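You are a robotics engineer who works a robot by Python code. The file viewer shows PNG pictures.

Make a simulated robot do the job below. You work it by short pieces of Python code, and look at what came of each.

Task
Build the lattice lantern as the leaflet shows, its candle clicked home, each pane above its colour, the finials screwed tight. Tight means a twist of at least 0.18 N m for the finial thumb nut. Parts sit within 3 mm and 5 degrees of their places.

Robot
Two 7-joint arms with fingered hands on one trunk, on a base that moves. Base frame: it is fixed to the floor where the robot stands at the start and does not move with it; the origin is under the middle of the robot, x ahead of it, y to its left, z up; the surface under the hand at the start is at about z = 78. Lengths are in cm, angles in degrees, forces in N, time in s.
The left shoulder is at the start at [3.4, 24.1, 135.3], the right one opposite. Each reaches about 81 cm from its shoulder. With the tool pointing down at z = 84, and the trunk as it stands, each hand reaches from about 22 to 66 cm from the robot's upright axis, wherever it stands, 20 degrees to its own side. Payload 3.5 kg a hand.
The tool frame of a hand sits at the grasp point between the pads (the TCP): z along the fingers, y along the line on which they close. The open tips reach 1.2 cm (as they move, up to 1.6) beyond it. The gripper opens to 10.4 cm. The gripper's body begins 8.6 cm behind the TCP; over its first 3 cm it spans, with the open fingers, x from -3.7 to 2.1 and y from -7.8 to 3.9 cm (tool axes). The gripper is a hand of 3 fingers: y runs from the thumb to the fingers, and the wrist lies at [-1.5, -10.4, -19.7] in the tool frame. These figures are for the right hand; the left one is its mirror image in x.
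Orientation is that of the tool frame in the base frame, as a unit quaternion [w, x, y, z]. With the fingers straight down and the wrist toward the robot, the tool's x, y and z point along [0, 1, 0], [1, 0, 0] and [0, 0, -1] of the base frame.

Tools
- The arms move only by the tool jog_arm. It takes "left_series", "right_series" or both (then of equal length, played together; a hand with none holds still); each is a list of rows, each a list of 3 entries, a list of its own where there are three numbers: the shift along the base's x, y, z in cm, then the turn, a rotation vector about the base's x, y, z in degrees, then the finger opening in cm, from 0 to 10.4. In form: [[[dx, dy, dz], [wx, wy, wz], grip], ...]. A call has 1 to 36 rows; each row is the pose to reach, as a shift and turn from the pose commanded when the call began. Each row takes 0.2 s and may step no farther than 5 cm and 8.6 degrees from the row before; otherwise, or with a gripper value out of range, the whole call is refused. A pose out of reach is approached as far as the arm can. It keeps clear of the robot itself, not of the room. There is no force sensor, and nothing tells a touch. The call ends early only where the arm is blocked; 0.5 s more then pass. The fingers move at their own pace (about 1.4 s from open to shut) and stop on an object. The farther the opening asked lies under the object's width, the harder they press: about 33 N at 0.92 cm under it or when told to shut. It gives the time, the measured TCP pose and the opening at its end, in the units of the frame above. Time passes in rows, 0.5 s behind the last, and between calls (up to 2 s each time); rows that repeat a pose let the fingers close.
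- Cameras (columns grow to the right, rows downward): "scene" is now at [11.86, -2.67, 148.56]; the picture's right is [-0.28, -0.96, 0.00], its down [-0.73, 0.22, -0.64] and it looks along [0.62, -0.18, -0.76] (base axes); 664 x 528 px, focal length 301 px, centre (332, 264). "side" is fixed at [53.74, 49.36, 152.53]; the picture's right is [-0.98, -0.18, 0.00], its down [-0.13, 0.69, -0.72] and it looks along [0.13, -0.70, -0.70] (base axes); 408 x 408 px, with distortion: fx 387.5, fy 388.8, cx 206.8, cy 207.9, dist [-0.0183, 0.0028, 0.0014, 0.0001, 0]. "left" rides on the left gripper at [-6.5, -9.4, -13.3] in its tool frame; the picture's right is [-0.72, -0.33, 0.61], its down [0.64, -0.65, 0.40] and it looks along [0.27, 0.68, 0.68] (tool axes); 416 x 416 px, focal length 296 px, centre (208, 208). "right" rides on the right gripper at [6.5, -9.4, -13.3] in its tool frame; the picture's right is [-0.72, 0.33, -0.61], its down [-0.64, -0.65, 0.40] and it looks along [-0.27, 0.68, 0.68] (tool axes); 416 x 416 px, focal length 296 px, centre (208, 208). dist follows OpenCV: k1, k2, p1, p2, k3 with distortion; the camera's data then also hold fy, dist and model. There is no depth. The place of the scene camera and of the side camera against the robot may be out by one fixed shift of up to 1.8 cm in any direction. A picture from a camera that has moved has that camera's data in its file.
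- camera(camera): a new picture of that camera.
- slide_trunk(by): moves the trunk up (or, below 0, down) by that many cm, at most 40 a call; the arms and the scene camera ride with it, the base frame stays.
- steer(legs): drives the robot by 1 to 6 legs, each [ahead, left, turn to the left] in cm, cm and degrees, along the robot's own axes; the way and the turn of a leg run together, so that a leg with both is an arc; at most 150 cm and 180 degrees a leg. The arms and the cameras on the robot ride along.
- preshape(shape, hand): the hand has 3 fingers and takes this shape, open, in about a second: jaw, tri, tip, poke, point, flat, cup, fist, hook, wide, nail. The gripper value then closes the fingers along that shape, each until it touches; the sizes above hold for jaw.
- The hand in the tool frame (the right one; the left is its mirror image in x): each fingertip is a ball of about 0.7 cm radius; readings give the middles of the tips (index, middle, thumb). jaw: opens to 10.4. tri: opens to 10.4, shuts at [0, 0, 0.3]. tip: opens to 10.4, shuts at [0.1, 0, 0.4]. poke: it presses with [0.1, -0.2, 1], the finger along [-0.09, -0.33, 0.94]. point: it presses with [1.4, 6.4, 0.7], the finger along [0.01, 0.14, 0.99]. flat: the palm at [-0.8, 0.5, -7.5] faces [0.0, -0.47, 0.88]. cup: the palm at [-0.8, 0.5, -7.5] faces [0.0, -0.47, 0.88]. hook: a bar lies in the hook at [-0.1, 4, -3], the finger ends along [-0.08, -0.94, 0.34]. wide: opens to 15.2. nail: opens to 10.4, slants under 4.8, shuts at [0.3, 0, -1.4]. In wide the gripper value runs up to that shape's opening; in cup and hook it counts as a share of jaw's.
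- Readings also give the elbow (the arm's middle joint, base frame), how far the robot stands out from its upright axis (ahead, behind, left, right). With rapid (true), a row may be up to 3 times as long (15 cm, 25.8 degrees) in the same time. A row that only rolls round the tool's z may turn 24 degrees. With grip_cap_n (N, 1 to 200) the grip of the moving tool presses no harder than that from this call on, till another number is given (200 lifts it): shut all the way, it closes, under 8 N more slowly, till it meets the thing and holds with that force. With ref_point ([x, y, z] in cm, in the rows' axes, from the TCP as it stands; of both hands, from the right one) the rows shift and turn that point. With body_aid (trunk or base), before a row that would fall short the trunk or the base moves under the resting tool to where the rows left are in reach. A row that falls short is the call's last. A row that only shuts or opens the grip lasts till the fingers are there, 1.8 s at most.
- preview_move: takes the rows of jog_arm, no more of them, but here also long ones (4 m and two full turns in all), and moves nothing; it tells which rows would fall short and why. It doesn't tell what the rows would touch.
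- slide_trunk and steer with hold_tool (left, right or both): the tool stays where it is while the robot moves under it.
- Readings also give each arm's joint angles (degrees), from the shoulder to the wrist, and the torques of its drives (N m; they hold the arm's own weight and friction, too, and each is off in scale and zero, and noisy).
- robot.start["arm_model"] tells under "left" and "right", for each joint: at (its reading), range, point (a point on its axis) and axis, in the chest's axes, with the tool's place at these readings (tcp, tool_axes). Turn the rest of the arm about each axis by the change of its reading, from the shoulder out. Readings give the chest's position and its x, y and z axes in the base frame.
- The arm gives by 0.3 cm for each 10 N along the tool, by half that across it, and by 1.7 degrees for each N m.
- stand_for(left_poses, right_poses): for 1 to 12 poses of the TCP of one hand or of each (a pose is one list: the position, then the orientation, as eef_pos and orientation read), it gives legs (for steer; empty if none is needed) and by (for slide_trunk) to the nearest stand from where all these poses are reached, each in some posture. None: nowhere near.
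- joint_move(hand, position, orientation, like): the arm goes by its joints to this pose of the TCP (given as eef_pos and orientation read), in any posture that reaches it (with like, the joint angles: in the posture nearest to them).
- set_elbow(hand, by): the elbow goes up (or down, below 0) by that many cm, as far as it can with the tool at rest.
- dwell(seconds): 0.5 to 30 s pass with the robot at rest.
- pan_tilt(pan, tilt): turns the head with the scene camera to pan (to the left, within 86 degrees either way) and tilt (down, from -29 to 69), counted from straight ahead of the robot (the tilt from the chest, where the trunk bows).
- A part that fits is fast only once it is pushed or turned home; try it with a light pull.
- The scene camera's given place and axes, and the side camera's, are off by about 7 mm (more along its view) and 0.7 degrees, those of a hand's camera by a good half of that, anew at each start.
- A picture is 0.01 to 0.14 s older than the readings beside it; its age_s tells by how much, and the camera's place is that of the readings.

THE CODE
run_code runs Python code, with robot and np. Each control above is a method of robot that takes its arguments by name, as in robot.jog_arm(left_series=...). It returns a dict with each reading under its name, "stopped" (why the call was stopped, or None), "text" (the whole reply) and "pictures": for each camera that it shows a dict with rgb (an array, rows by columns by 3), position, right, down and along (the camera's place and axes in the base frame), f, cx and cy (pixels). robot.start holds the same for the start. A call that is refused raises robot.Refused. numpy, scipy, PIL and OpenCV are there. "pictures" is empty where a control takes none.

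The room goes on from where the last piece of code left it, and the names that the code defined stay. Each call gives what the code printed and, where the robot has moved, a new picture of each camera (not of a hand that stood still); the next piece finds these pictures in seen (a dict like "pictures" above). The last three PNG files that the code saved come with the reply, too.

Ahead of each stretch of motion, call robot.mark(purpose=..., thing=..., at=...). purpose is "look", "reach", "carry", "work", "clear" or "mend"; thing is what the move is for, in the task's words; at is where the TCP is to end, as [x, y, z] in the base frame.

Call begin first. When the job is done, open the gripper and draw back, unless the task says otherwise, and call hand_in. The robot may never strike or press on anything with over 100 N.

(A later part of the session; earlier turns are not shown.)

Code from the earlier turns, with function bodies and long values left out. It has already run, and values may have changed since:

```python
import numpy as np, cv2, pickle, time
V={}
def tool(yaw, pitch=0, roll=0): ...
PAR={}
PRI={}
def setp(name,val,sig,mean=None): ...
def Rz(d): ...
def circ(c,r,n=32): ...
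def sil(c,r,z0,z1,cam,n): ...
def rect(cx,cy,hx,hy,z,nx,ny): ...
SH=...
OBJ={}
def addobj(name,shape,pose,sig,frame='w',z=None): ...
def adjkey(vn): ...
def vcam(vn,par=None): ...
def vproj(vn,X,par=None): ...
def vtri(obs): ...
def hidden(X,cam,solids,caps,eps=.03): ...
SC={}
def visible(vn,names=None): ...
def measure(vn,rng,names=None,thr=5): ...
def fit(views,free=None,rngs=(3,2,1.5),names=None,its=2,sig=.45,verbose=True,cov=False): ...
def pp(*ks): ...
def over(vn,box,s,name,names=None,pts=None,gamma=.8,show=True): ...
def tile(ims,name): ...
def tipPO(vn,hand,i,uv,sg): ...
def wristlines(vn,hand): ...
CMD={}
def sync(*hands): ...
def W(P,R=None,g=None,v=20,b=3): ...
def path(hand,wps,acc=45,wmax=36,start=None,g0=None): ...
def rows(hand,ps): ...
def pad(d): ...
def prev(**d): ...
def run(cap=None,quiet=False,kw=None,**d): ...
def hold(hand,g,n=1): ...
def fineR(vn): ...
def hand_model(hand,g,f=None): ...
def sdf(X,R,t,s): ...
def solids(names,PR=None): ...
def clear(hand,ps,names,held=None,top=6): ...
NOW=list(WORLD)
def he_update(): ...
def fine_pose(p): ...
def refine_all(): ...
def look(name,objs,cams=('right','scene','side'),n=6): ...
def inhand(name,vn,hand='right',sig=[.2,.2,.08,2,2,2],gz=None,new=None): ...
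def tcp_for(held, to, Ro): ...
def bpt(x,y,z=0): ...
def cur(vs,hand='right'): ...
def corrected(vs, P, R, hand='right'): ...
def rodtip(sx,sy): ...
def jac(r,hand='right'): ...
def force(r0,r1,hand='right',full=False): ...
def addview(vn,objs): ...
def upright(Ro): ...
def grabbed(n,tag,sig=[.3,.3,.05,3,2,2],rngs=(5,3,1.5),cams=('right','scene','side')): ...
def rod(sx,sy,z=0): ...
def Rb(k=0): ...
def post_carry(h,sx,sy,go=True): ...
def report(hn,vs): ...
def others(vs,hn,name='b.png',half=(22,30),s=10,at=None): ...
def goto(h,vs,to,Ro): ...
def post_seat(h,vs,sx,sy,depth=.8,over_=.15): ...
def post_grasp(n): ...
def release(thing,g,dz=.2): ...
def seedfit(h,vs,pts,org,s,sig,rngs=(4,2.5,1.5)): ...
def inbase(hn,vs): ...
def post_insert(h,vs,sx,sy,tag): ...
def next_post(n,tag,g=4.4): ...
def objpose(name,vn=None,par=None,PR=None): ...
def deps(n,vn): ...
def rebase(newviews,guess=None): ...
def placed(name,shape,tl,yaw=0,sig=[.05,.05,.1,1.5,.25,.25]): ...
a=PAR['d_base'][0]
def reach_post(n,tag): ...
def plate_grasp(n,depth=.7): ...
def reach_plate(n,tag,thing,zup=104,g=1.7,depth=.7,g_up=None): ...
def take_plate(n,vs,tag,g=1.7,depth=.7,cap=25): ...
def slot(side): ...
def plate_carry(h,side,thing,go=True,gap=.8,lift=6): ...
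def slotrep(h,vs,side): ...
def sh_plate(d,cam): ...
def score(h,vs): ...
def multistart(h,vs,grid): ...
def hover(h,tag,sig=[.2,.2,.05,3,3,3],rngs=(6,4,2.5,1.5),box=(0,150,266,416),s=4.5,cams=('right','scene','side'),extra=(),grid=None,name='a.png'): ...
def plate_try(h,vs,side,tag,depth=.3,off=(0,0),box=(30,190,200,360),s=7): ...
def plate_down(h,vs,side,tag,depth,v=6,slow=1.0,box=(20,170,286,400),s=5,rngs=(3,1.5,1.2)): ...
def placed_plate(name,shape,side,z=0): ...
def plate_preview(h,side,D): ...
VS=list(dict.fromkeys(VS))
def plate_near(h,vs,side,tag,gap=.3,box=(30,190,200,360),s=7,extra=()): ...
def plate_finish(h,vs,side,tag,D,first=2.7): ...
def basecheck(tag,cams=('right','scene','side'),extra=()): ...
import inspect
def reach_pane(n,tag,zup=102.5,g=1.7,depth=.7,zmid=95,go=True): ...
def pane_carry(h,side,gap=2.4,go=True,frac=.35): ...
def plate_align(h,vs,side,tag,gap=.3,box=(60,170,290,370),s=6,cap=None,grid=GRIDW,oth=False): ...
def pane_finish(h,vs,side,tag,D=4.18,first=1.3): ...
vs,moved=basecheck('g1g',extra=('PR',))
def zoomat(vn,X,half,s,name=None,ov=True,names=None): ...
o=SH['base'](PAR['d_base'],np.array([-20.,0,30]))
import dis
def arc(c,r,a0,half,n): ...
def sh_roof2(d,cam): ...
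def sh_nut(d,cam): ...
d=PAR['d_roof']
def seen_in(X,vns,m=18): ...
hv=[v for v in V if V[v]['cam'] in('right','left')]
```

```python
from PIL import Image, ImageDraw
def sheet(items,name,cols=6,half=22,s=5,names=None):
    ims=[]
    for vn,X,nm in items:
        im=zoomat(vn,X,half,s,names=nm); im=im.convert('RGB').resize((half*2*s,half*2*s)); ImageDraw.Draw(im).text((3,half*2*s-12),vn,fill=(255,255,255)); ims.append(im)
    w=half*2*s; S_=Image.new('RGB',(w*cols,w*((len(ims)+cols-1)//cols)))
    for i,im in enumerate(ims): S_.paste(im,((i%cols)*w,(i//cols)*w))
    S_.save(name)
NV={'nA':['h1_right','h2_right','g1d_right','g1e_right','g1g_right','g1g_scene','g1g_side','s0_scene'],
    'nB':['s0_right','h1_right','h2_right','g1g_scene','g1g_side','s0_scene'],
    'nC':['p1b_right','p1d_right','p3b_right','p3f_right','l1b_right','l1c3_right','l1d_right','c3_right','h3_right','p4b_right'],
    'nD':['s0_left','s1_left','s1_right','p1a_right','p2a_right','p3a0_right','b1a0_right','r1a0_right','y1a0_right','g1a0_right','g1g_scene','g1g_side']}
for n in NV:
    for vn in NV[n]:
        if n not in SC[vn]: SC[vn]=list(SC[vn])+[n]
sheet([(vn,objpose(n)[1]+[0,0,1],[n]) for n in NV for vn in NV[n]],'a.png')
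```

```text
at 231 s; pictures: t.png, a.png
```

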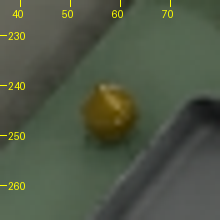

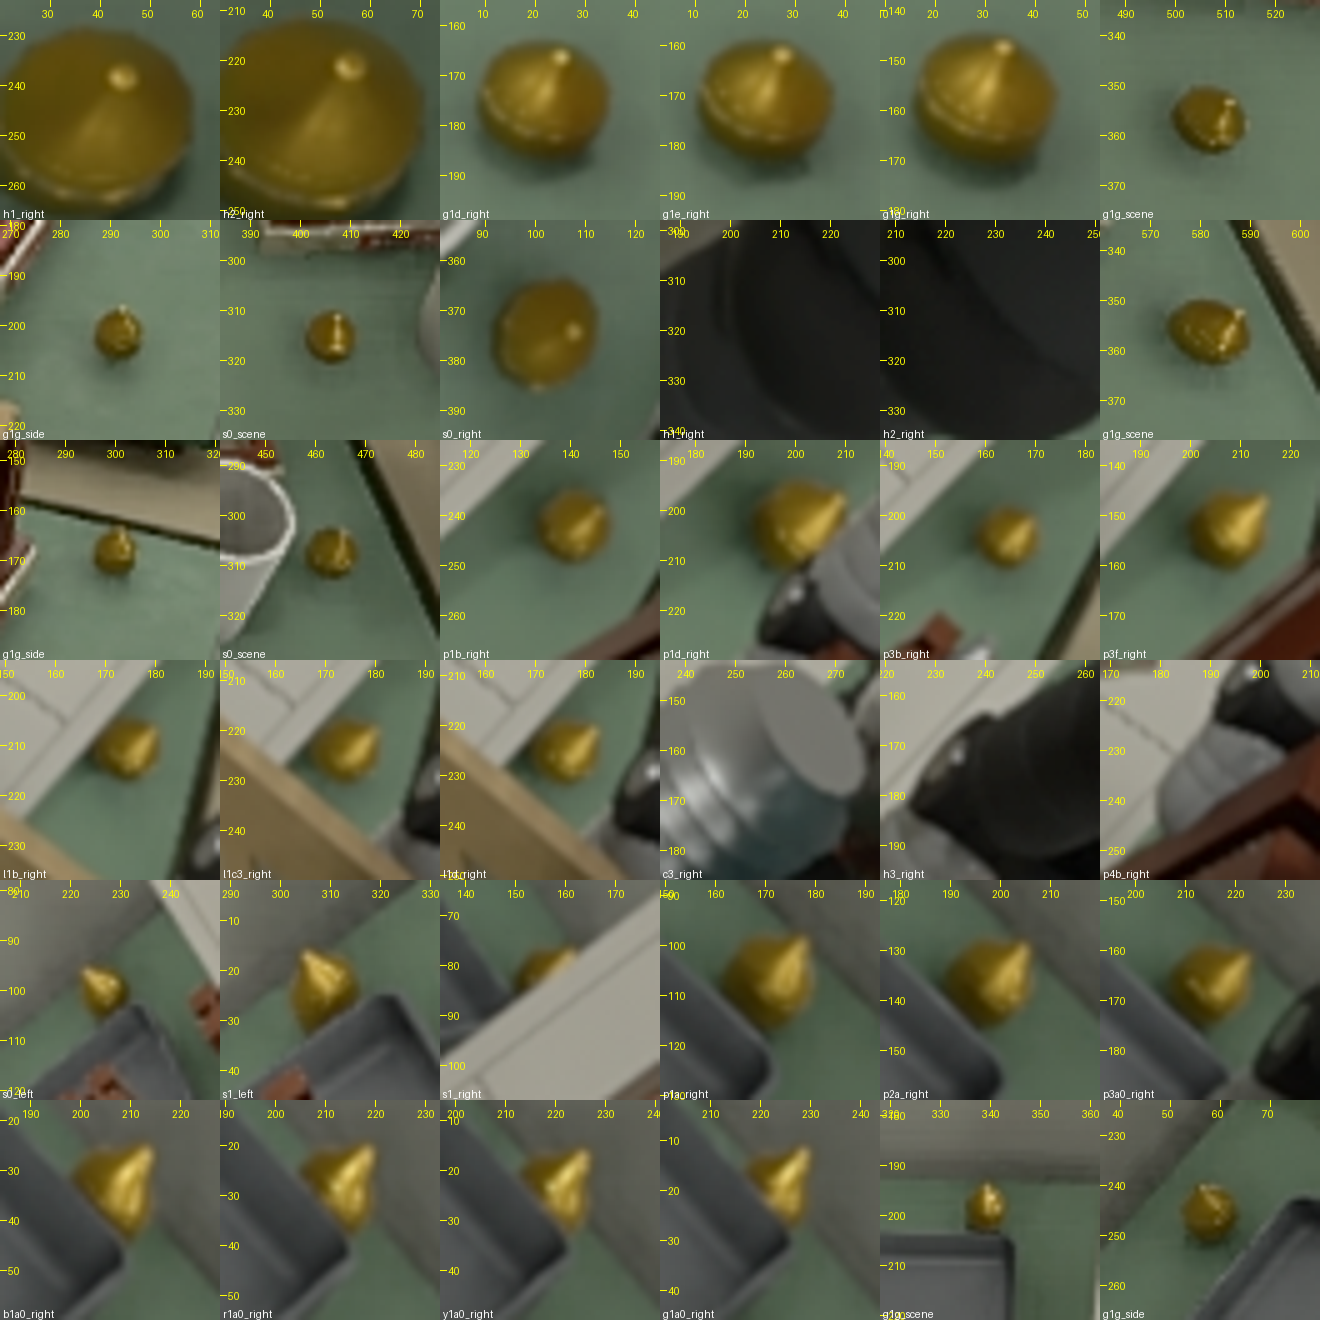

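```python
def zoomat(vn,X,half,s,name=None,ov=True,names=None):
    u,v=np.ravel(vproj(vn,np.array(X,float))); b=(int(u-half),int(v-half),int(u+half),int(v+half))
    return over(vn,b,s,'/tmp/t_.jpg',names=names,show=ov)
NV={'nA':['h1_right','h2_right','g1d_right','g1e_right','g1g_right','g1g_scene','g1g_side','s0_scene'],
    'nB':['s0_right','g1g_scene','g1g_side','s0_scene'],
    'nC':['p1b_right','p3b_right','p3f_right','l1b_right','l1c3_right','l1d_right'],
    'nD':['s1_left','p1a_right','p2a_right','p3a0_right','g1g_scene','g1g_side']}
for vn in V:
    SC[vn]=[o for o in SC[vn] if o not in NV or vn in NV[o]]
allv=sorted({v for n in NV for v in NV[n]})
fit(allv,free=lambda k:k in NV or k=='d_nut',rngs=(5,4,3,2,1.5),names=list(NV)); pp('d_nut',*NV)
sheet([(vn,objpose(n)[1]+[0,0,1],[n]) for n in NV for vn in NV[n]],'a.png',half=27,s=4)
rv=['l2f_right','y1f_right','l3f_right','l2b_right','g1g_right','s0_left','s1_left','g1g_scene','g1g_side','r1a0_right','g1a0_right','y1a0_right']
fit(rv,free=lambda k:k in('roof','d_roof'),rngs=(3,2,1.5),names=['roof']); pp('roof','d_roof')
sheet([(vn,objpose('roof')[1]+[0,0,2],['roof']) for vn in ('l2f_right','y1f_right','s1_left','g1g_side')],'b.png',cols=2,half=60,s=5)
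```

```text
<string>:196: RuntimeWarning: divide by zero encountered in divide
<string>:196: RuntimeWarning: invalid value encountered in divide
{}
d_nut [nan, nan, nan] +- 0
nA [nan, nan, nan, nan, nan, nan] +- 0
nB [nan, nan, nan, nan, nan, nan] +- 0
nC [nan, nan, nan, nan, nan, nan] +- 0
nD [nan, nan, nan, nan, nan, nan] +- 0
Traceback (most recent call last):
  File "code116", line 12, in <module>
    sheet([(vn,objpose(n)[1]+[0,0,1],[n]) for n in NV for vn in NV[n]],'a.png',half=27,s=4)
    ~~~~~^^^^^^^^^^^^^^^^^^^^^^^^^^^^^^^^^^^^^^^^^^^^^^^^^^^^^^^^^^^^^^^^^^^^^^^^^^^^^^^^^^
  File "code115", line 5, in sheet
    im=zoomat(vn,X,half,s,names=nm); im=im.convert('RGB').resize((half*2*s,half*2*s)); ImageDraw.Draw(im).text((3,half*2*s-12),vn,fill=(255,255,255)); ims.append(im)
  File "code116", line 2, in zoomat
    u,v=np.ravel(vproj(vn,np.array(X,float))); b=(int(u-half),int(v-half),int(u+half),int(v+half))
                                                  ~~~^^^^^^^^
ValueError: cannot convert float NaN to integer
at 231 s; pictures: none, as the robot has not moved
```

```python
print([k for k in PAR if np.isnan(PAR[k]).any()])
setp('d_nut',[1.33,1.1,3.0],[.2,.4,1e-4])
for n,p in dict(nA=(44.7,-31.1),nB=(42.5,-46.6),nC=(78.3,-53.3),nD=(101.2,-4.3)).items():
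    addobj(n,'nut',[p[0],p[1],0,0,0,0],[.5,.5,1e-4,1e-4,1e-4,1e-4],'w',z='zt')
print(PRI['d_roof'],PRI['roof'])
fit(allv,free=lambda k:k in NV or k=='d_nut',rngs=(5,4,3,2,1.5),names=list(NV)); pp('d_nut',*NV)
sheet([(vn,objpose(n)[1]+[0,0,1],[n]) for n in NV for vn in NV[n]],'a.png',half=27,s=4)
rv=['l2f_right','y1f_right','l3f_right','l2b_right','g1g_right','s0_left','s1_left','g1g_scene','g1g_side','r1a0_right','g1a0_right','y1a0_right']
fit(rv,free=lambda k:k in('roof','d_roof'),rngs=(3,2,1.5),names=['roof']); pp('roof','d_roof')
sheet([(vn,objpose('roof')[1]+[0,0,2],['roof']) for vn in ('l2f_right','y1f_right','s1_left','g1g_side')],'b.png',cols=2,half=60,s=5)
```

```text
['d_nut', 'nA', 'nB', 'nC', 'nD']
(array([7.78, 0.76, 5.8 , 0.35, 1.16, 5.08, 4.4 , 3.75]), array([0.3 , 0.15, 0.2 , 0.1 , 0.2 , 0.3 , 0.3 , 0.3 ])) (array([ 62.25,  13.2 ,   0.  , -10.7 ,   0.  ,   0.  ]), array([1., 1., 0., 3., 0., 0.]))
{'g1d_right': (38, 0.67), 'g1e_right': (36, 0.76), 'g1g_right': (39, 0.74), 'g1g_scene': (120, 0.4), 'g1g_side': (120, 0.42), 'h1_right': (39, 0.56), 'h2_right': (40, 0.56), 'l1b_right': (32, 0.66), 'l1c3_right': (34, 0.39), 'l1d_right': (39, 0.45), 'p1a_right': (38, 0.45), 'p1b_right': (25, 0.28), 'p2a_right': (39, 0.47), 'p3a0_right': (40, 0.44), 'p3b_right': (32, 0.65), 'p3f_right': (26, 0.88), 's0_right': (40, 0.35), 's0_scene': (80, 0.24), 's1_left': (38, 0.48)}
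d_nut [1.252, 1.329, 3.0] +- [0.01, 0.04, 0.0]
nA [44.487, -30.922, 0.0, 0.0, 0.0, 0.0] +- [0.02, 0.02, 0.0, 0.0, 0.0, 0.0]
nB [42.437, -46.522, 0.0, 0.0, 0.0, 0.0] +- [0.03, 0.05, 0.0, 0.0, 0.0, 0.0]
nC [78.847, -53.147, 0.0, 0.0, 0.0, 0.0] +- [0.06, 0.04, 0.0, 0.0, 0.0, 0.0]
nD [101.409, -4.018, 0.0, 0.0, 0.0, 0.0] +- [0.06, 0.03, 0.0, 0.0, 0.0, 0.0]
{'l2f_right': (169, 0.2), 'y1f_right': (170, 0.23), 'l3f_right': (138, 0.27), 'l2b_right': (173, 0.21), 'g1g_right': (168, 0.21), 's0_left': (156, 0.18), 's1_left': (184, 0.15), 'g1g_scene': (185, 0.17), 'g1g_side': (183, 0.17), 'r1a0_right': (6, 0.17), 'g1a0_right': (38, 0.12), 'y1a0_right': (28, 0.23)}
roof [62.29, 13.454, 0.0, -10.649, 0.0, 0.0] +- [0.01, 0.01, 0.0, 0.07, 0.0, 0.0]
d_roof [7.762, 0.742, 5.794, 0.346, 1.242, 5.019, 4.333, 3.759] +- [0.01, 0.01, 0.01, 0.01, 0.02, 0.03, 0.03, 0.05]
at 231 s; pictures: a.png, b.png
```

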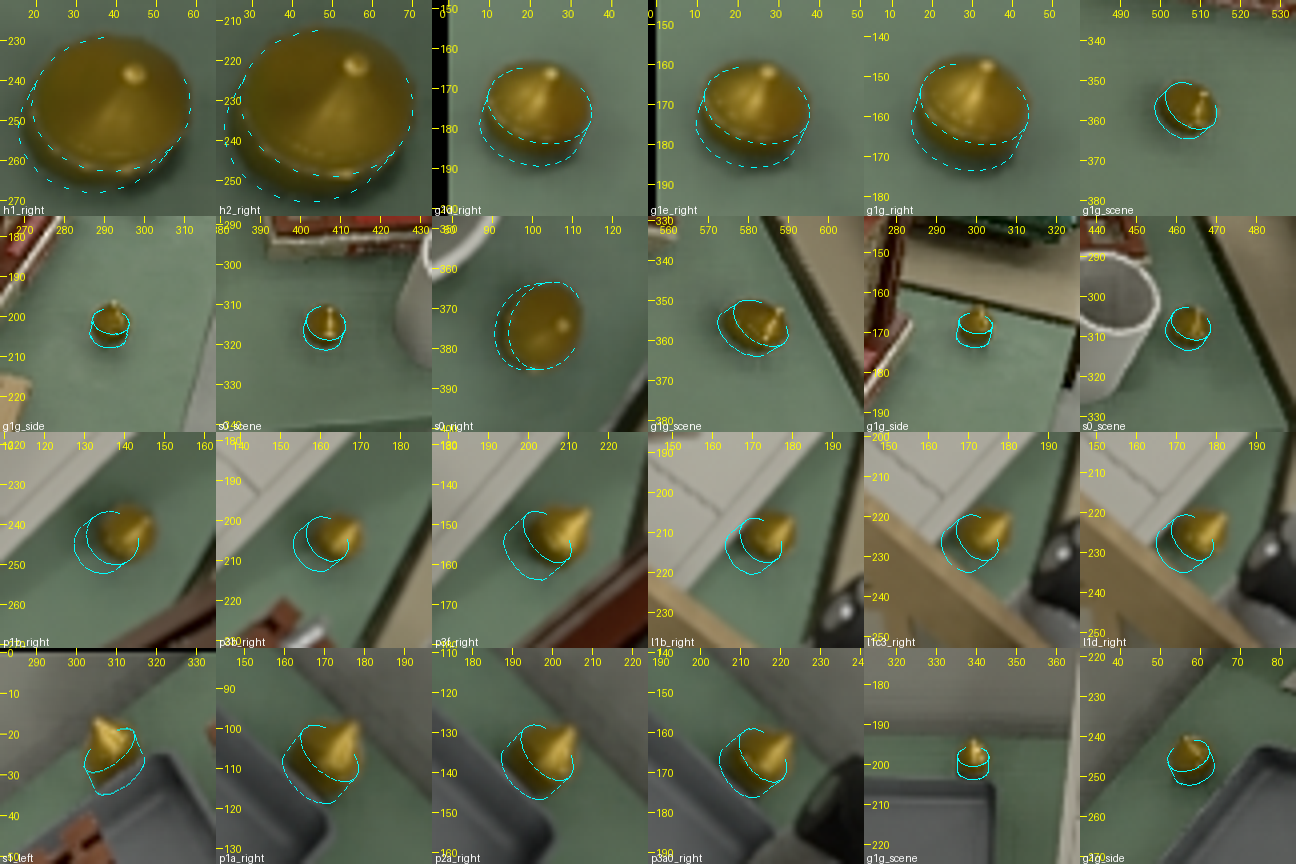

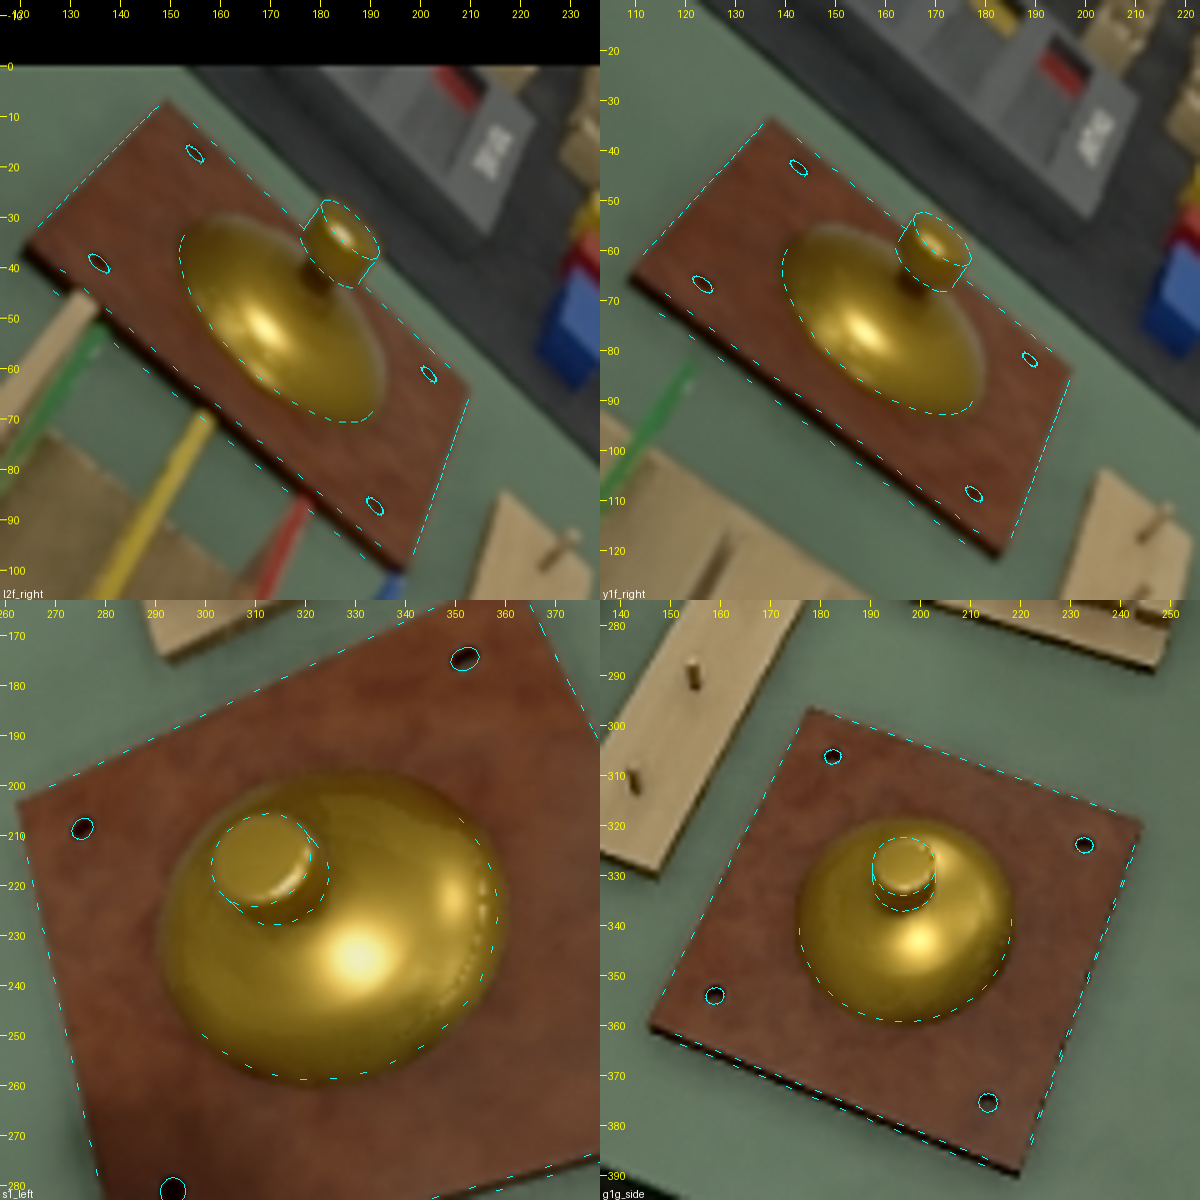

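```python
print(tool(0,10)[:,2].round(3),tool(0,0,10)[:,2].round(3))
def roof_grasp(yaw=76):
    R,t=objpose('roof'); Rg=tool(yaw,2.5); kc=t+[0,0,4.33]
    return kc-Rg@np.array([-.25,-.1,.33]),Rg
Pg,Rg=roof_grasp(); P0,R0=CMD['right']; print(Pg)
wps=[W([P0[0],P0[1],102],b=2.5,v=16),W([58.5,-20,102],Rg,g=3.5,b=8,v=26),W([Pg[0],Pg[1]-1,91],Rg,g=4.2,b=4,v=24),W(Pg+[0,0,2.6],Rg,g=4.2,v=14,b=1)]
p2=path('right',wps,wmax=40); clear('right',p2,NOW); prev(right=p2)
Rt=Rz(PAR['base'][3]-PAR['roof'][3])@Rg; Pt=bpt(0,0,17.1+4.7+.5)
p3=path('right',wps+[W(Pg,v=10,b=0),W(Pg+[0,0,8],b=3,v=20),W([60,-15,106],b=6,v=25),W(Pt+[0,0,2],Rt,b=1,v=25),W(Pt-[0,0,2.5],Rt)],wmax=40); prev(right=p3)
```

```text
[ 0.17  0.   -0.98] [ 0.    0.17 -0.98]
[62.07 13.6  82.64]
clear: [('PR', (0.35, 'thumb', 1)), ('roof', (1.56, 'thumb', 17)), ('Q_BR', (2.9, 'fing', 1)), ('Q_FR', (3.22, 'fing', 1)), ('LR', (3.31, 'thumb', 1)), ('base', (3.48, 'thumb', 6))]
17 rows: every row is in reach
right fingertips at the last pose, as now bent (base frame): [[61.8, 15.2, 84.9], [63.5, 14.8, 84.9], [61.6, 11.9, 84.8]]
34 rows: every row is in reach
right fingertips at the last pose, as now bent (base frame): [[57.7, -37.7, 100.5], [59.3, -38.4, 100.5], [57.0, -41.0, 100.5]]
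at 231 s; pictures: scene, side
```

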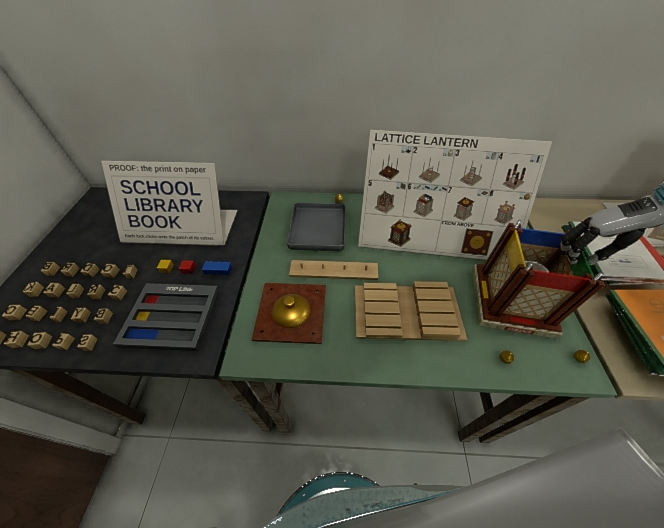

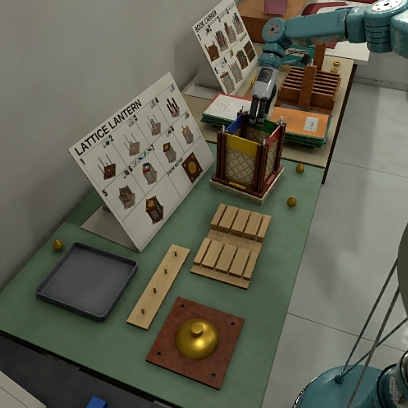

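```python
robot.mark(purpose='reach',thing='roof',at=Pg.round(1).tolist())
r=run(right=p2)
vs=look('f1a0',NOW); fit(vs,free=lambda k:k.startswith('adj') or k=='roof',rngs=(4,2.5,1.5)); pp('roof'); print('true-cmd',cur(vs)[0]-CMD['right'][0]); VS.append(vs[0])
_=over(vs[0],(0,60,356,416),3.5,'a.png')
```

```text
Traceback (most recent call last):
  File "code119", line 2, in <module>
    r=run(right=p2)
Refused: row 4 steps farther than a row can; nothing moved
at 231 s; pictures: scene, side
```

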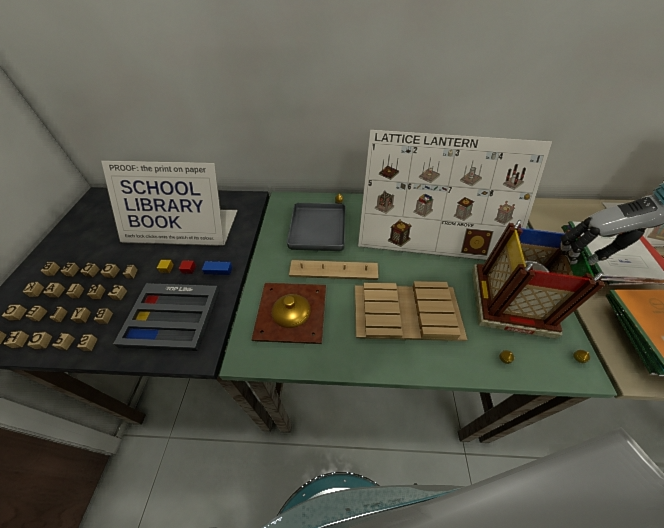

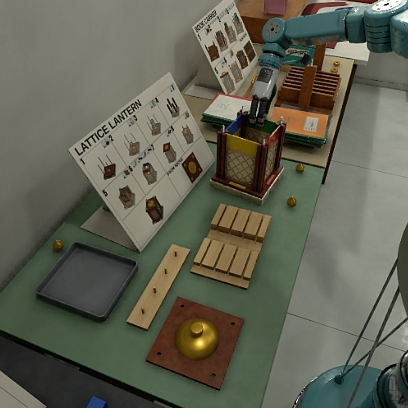

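```python
wps=[W([P0[0],P0[1],102],b=2.5,v=16),W([58.5,-20,102],Rg,g=3.5,b=8,v=23),W([Pg[0],Pg[1]-1,91],Rg,g=4.2,b=4,v=23),W(Pg+[0,0,2.6],Rg,g=4.2,v=14,b=1)]
p2=path('right',wps,wmax=40)
r=run(right=p2)
vs=look('f1a0',NOW); fit(vs,free=lambda k:k.startswith('adj') or k=='roof',rngs=(4,2.5,1.5)); pp('roof'); print('true-cmd',cur(vs)[0]-CMD['right'][0]); VS.append(vs[0])
_=over(vs[0],(0,60,356,416),3.5,'a.png')
```

```text
t=234.8 stopped=None 
 right P=[62.09 13.58 85.26] yaw=75.86 zaxis=[0.01, 0.045, -0.999] w=3.84 tips=[[0.59, 2.82, 0.44], [-1.14, 2.76, 0.43], [0.0, -2.8, 0.36]]
  q=[68.1, 21.8, -91.8, 71.9, 85.7, -34.1, -24.4] tau=[13.73, 0.01, 5.46, 2.54, -0.03, 0.62, -0.14] elbow=[46.07, -19.45, 113.99]
 robot=[11.0, 8.26, 8.3] chest=[13.9, 8.67, 127.43]
  err right [ 0.02 -0.02  0.02] [ 0.16  0.06 -0.13]
fine right [61.96 13.57 85.2 ] -cmd [-0.1  -0.03 -0.04] [0.17 0.18 0.09]
{'f1a0_right': (119, 0.33), 'f1a0_scene': (349, 0.2), 'f1a0_side': (430, 0.19)}
roof [62.303, 13.441, 0.0, -10.703, 0.0, 0.0] +- [0.02, 0.02, 0.0, 0.13, 0.0, 0.0]
true-cmd [-0.01 -0.07 -0.01]
at 235 s; pictures: scene, right, side, a.png
```

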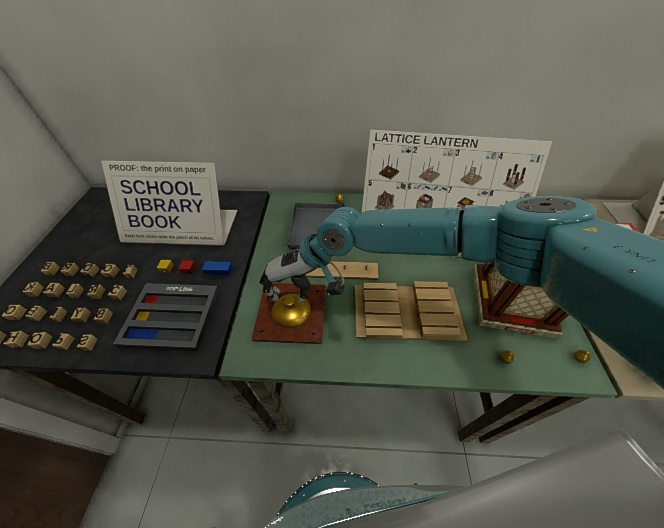

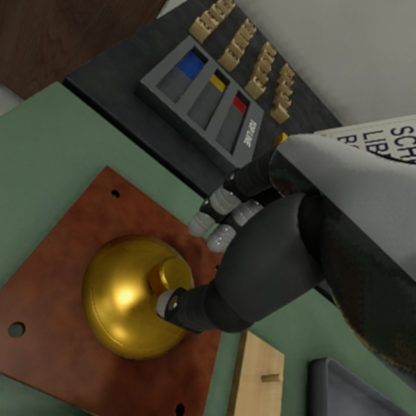

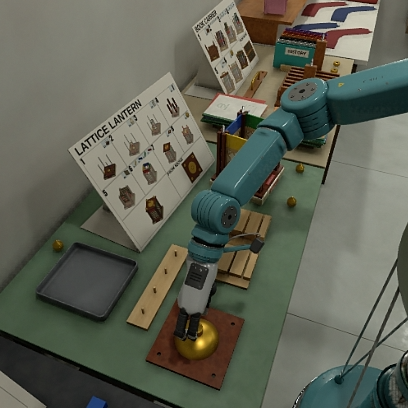

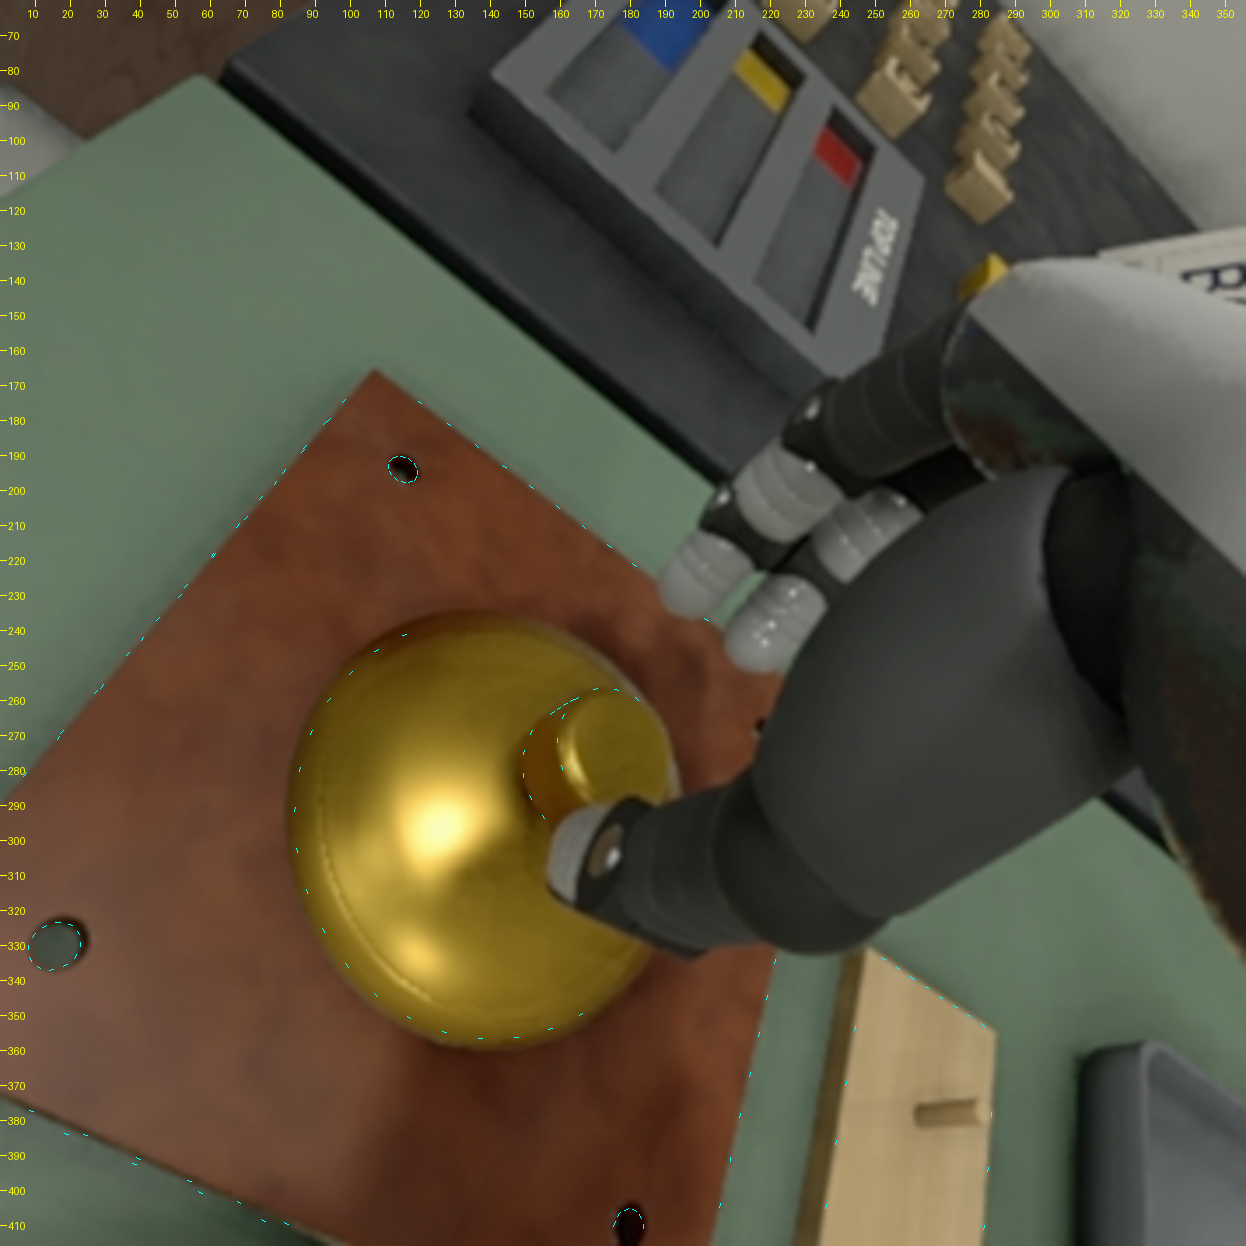

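```python
Pg,Rg=roof_grasp(); Pc,Rc_=corrected(vs,Pg,Rg)
r=run(right=path('right',[W(Pc+[0,0,1.3],Rc_,g=4.2,v=5,b=.3),W(Pc,Rc_,g=4.0,v=4)])+[(Pc,Rc_,0),(Pc,Rc_,0)],cap=14)
h,vs=grabbed('roof','f1a',sig=[.3,.3,.05,3,2,2]); _=over(vs[0],(0,100,316,416),4,'a.png'); print(h,OBJ[h])
```

```text
t=237.8 stopped=None 
 right P=[61.93 13.67 82.68] yaw=75.86 zaxis=[0.01, 0.045, -0.999] w=1.60 tips=[[0.59, 1.44, 0.38], [-1.14, 1.57, 0.42], [0.0, -1.6, 0.25]]
  q=[65.0, 19.9, -91.1, 67.3, 86.9, -32.5, -28.9] tau=[13.93, -0.64, 5.79, 2.44, 0.17, 0.72, -0.21] elbow=[45.43, -18.8, 112.36]
 robot=[11.0, 8.26, 8.3] chest=[13.9, 8.66, 127.43]
  err right [-0.16  0.02  0.03] [ 0.28  0.22 -0.08]
fine right [62.06 13.43 82.66] -cmd [-0.02 -0.22  0.01] [ 0.31  0.22 -0.01]
{'f1a_right': (115, 0.22), 'f1a_scene': (236, 0.2), 'f1a_side': (488, 0.19)}
roofh [-0.014, -0.388, -0.285, -86.786, -2.856, 0.05] +- [0.02, 0.02, 0.02, 0.11, 0.23, 0.21]
adj_right_237.80 [-0.11, 0.097, -0.006, 0.001, 0.025, 0.023] +- [0.03, 0.02, 0.03, 0.09, 0.08, 0.08]
true-cmd [-0.13 -0.13  0.  ]
roofh {'shape': 'roof', 'frame': 'right', 'z': None, 'gz': np.float64(4.356147843600952)}
at 238 s; pictures: scene, right, side, a.png
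```

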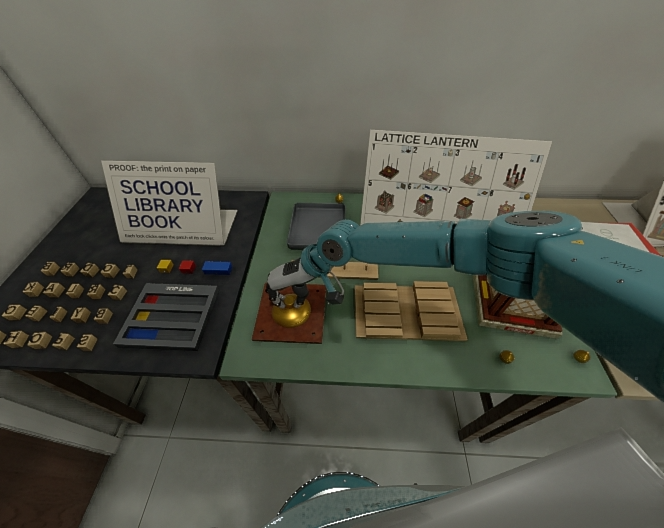

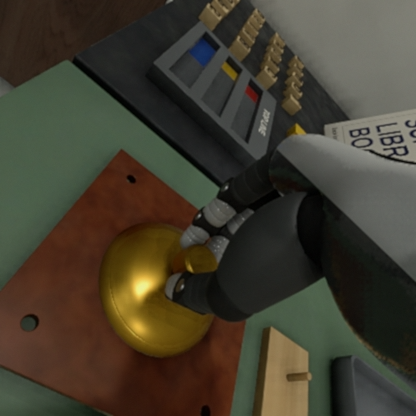

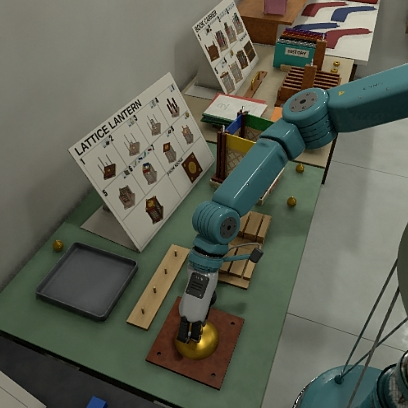

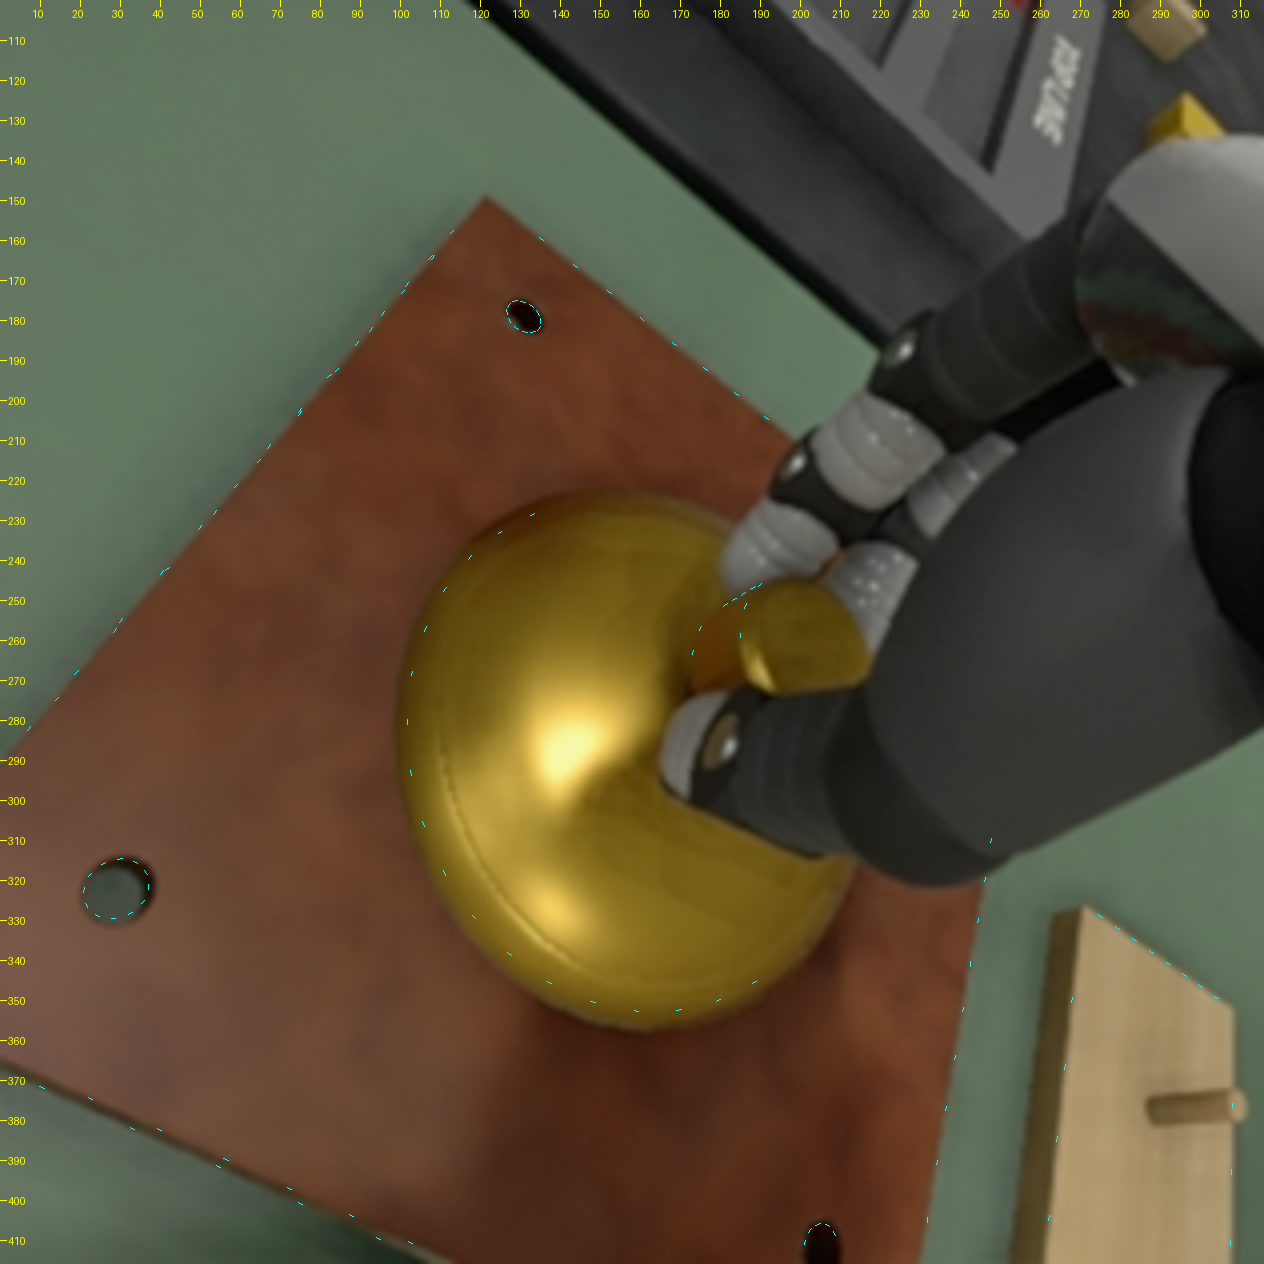

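```python
def sh_roof2(d,cam):
    hw,th,ho,hr,kr,kt,dr,kb=d; a0=np.arctan2(cam[1],cam[0])
    E=rect(0,0,hw,hw,th,22,22)+[circ([sx*ho,sy*ho,th],hr,12) for sx in(1,-1) for sy in(1,-1)]
    E+=[circ([0,0,kt],kr,12)]+sil([0,0],kr,kb,kt-.15,cam,3)
    return E,[('b',[0,0,th/2],[hw,hw,th/2]),('c',[0,0],kr,kb,kt),('c',[0,0],dr*.98,th,th+1.0),('c',[0,0],dr*.7,th,th+2)]
SH['roof']=sh_roof2
v2=['f1a0_right','f1a0_scene','f1a0_side','f1a_right','f1a_scene','f1a_side']
fit(v2+rv,free=lambda k:k in('roof','d_roof',h,adjkey(v2[0]),adjkey(v2[3])),rngs=(2.5,2,1.5,1.2)); pp('roof','d_roof',h)
Pt,Rt=tcp_for(h,bpt(0,0,17.09+1.0),Rb(0)); P0,R0=CMD['right']; print(Pt)
pr=path('right',[W(P0+[0,0,5],v=8,b=2),W([61,0,Pt[2]+1],b=7,v=18),W(Pt+[0,0,1.5],Rt,b=1.0,v=18),W(Pt,v=5)],acc=30,wmax=20)
clear('right',pr,NOW,held=h); _=prev(right=pr)
```

```text
{'f1a0_right': (98, 0.3), 'f1a0_scene': (314, 0.18), 'f1a0_side': (403, 0.17), 'f1a_right': (92, 0.12), 'f1a_scene': (209, 0.17), 'f1a_side': (463, 0.17), 'l2f_right': (658, 0.27), 'y1f_right': (606, 0.24), 'l3f_right': (804, 0.31), 'l2b_right': (823, 0.21), 'g1g_right': (675, 0.26), 's0_left': (1106, 0.21), 's1_left': (661, 0.16), 'g1g_scene': (1046, 0.24), 'g1g_side': (1059, 0.21), 'r1a0_right': (204, 0.21), 'g1a0_right': (172, 0.2), 'y1a0_right': (193, 0.21)}
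roof [62.288, 13.447, 0.0, -10.671, 0.0, 0.0] +- [0.01, 0.01, 0.0, 0.06, 0.0, 0.0]
d_roof [7.765, 0.742, 5.793, 0.353, 1.22, 5.053, 4.4, 3.75] +- [0.0, 0.01, 0.01, 0.01, 0.02, 0.04, 0.3, 0.3]
roofh [-0.006, -0.411, -0.299, -86.767, -2.828, 0.142] +- [0.02, 0.02, 0.02, 0.1, 0.21, 0.21]
[ 57.32 -39.22 103.86]
clear: [('table*', (0.91, 'held', 1)), ('base*', (1.74, 'held', 22)), ('pboard*', (2.44, 'held', 1)), ('Q_FR*', (3.65, 'held', 22)), ('Q_FL*', (3.66, 'held', 22)), ('Q_BR*', (3.68, 'held', 22))]
22 rows: every row is in reach
right fingertips at the last pose, as now bent (base frame): [[57.3, -37.8, 103.5], [58.9, -38.2, 103.5], [56.6, -40.8, 103.4]]
at 238 s; pictures: scene, side
```

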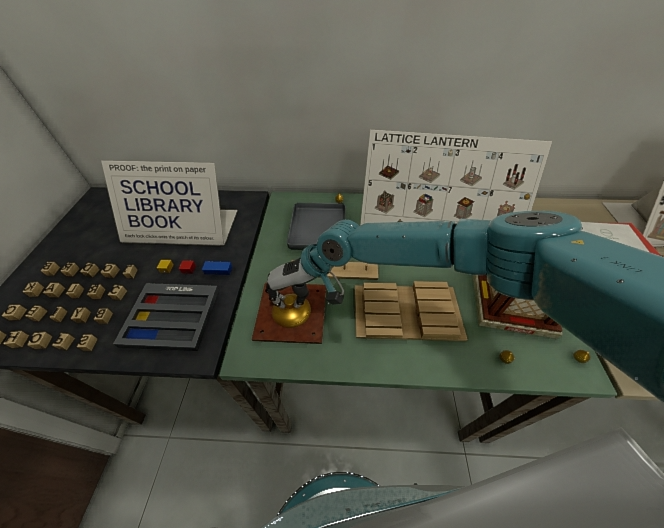

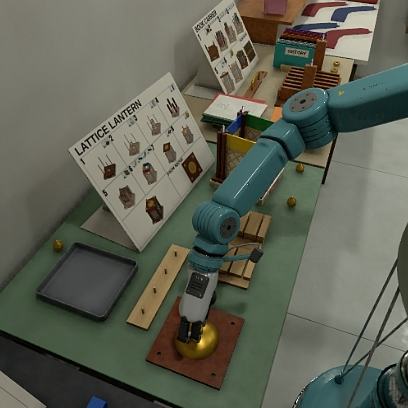

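```python
Pt,Rt=tcp_for(h,bpt(0,0,17.09+1.5),Rb(0))
pr=path('right',[W(P0+[0,0,5],v=7,b=2),W([61,0,Pt[2]+1],b=7,v=18),W(Pt+[0,0,1.5],Rt,b=1.0,v=18),W(Pt,v=5)],acc=30,wmax=20)
robot.mark(purpose='carry',thing='roof',at=(Pt-[0,0,1.5+1.93]).round(1).tolist())
r=run(right=pr)
GRIDR=[np.array([0,0,0,y,a_,b_]) for y in (-6,-4,-2,0,2,4,6) for a_ in (-4,-2,0,2,4) for b_ in (-4,-2,0,2,4)]
h,vs=hover(h,'f1b',sig=[.2,.2,.1,4,3,3],rngs=(5,3,2,1.5,1.2),box=(0,100,316,416),s=4,grid=GRIDR)
def roofrep(h,vs):
    R,t=objpose(h,vs[0]); B,b=objpose('base'); o=[]
    for sx,sy in((1,1),(1,-1),(-1,1),(-1,-1)):
        p=B.T@(t+R@np.array([sx*a,sy*a,0])-b); o.append(p-[sx*a,sy*a,17.09])
    o=np.array(o); print('holes-rod tips BL,BR,FL,FR:',o.round(3).tolist()); return o
cs=roofrep(h,vs); others(vs,h,half=(48,42),s=7)
```

```text
t=242.8 stopped=None 
 right P=[ 57.31 -39.29 104.14] yaw=67.27 zaxis=[0.023, 0.044, -0.999] w=1.47 tips=[[0.64, 1.37, 0.42], [-1.05, 1.73, 0.34], [0.0, -1.6, 0.25]]
  q=[72.7, 88.1, -74.9, 72.9, 131.2, -75.0, -82.5] tau=[6.35, 6.0, 6.56, 0.84, 0.67, 0.12, -0.08] elbow=[27.22, -43.93, 126.36]
 robot=[11.0, 8.26, 8.3] chest=[13.92, 8.65, 127.45]
  err right [-0.01 -0.07 -0.22] [-0.08 -0.25  0.01]
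fine right [ 57.2  -39.4  104.16] -cmd [-0.11 -0.19 -0.19] [ 0.05 -0.09  0.14]
{'f1b_right': (178, 0.16), 'f1b_scene': (755, 0.2), 'f1b_side': (739, 0.16)}
f1b_h [0.071, -0.462, -0.406, -85.17, -3.306, 1.316] +- [0.02, 0.01, 0.02, 0.11, 0.14, 0.14]
adj_right_242.80 [0.081, 0.075, -0.028, 0.035, -0.03, -0.053] +- [0.02, 0.02, 0.03, 0.05, 0.07, 0.05]
true-cmd [-0.03 -0.11 -0.22] [ 0.09 -0.12  0.09]
in base: pos [-0.012, -0.066, 18.271] yaw 1.71 lean [1.  0.4]
holes-rod tips BL,BR,FL,FR: [[-0.189, 0.104, 1.042], [0.158, 0.109, 1.116], [-0.182, -0.242, 1.246], [0.165, -0.236, 1.32]]
at 243 s; pictures: scene, right, side, a.png, b.png
```

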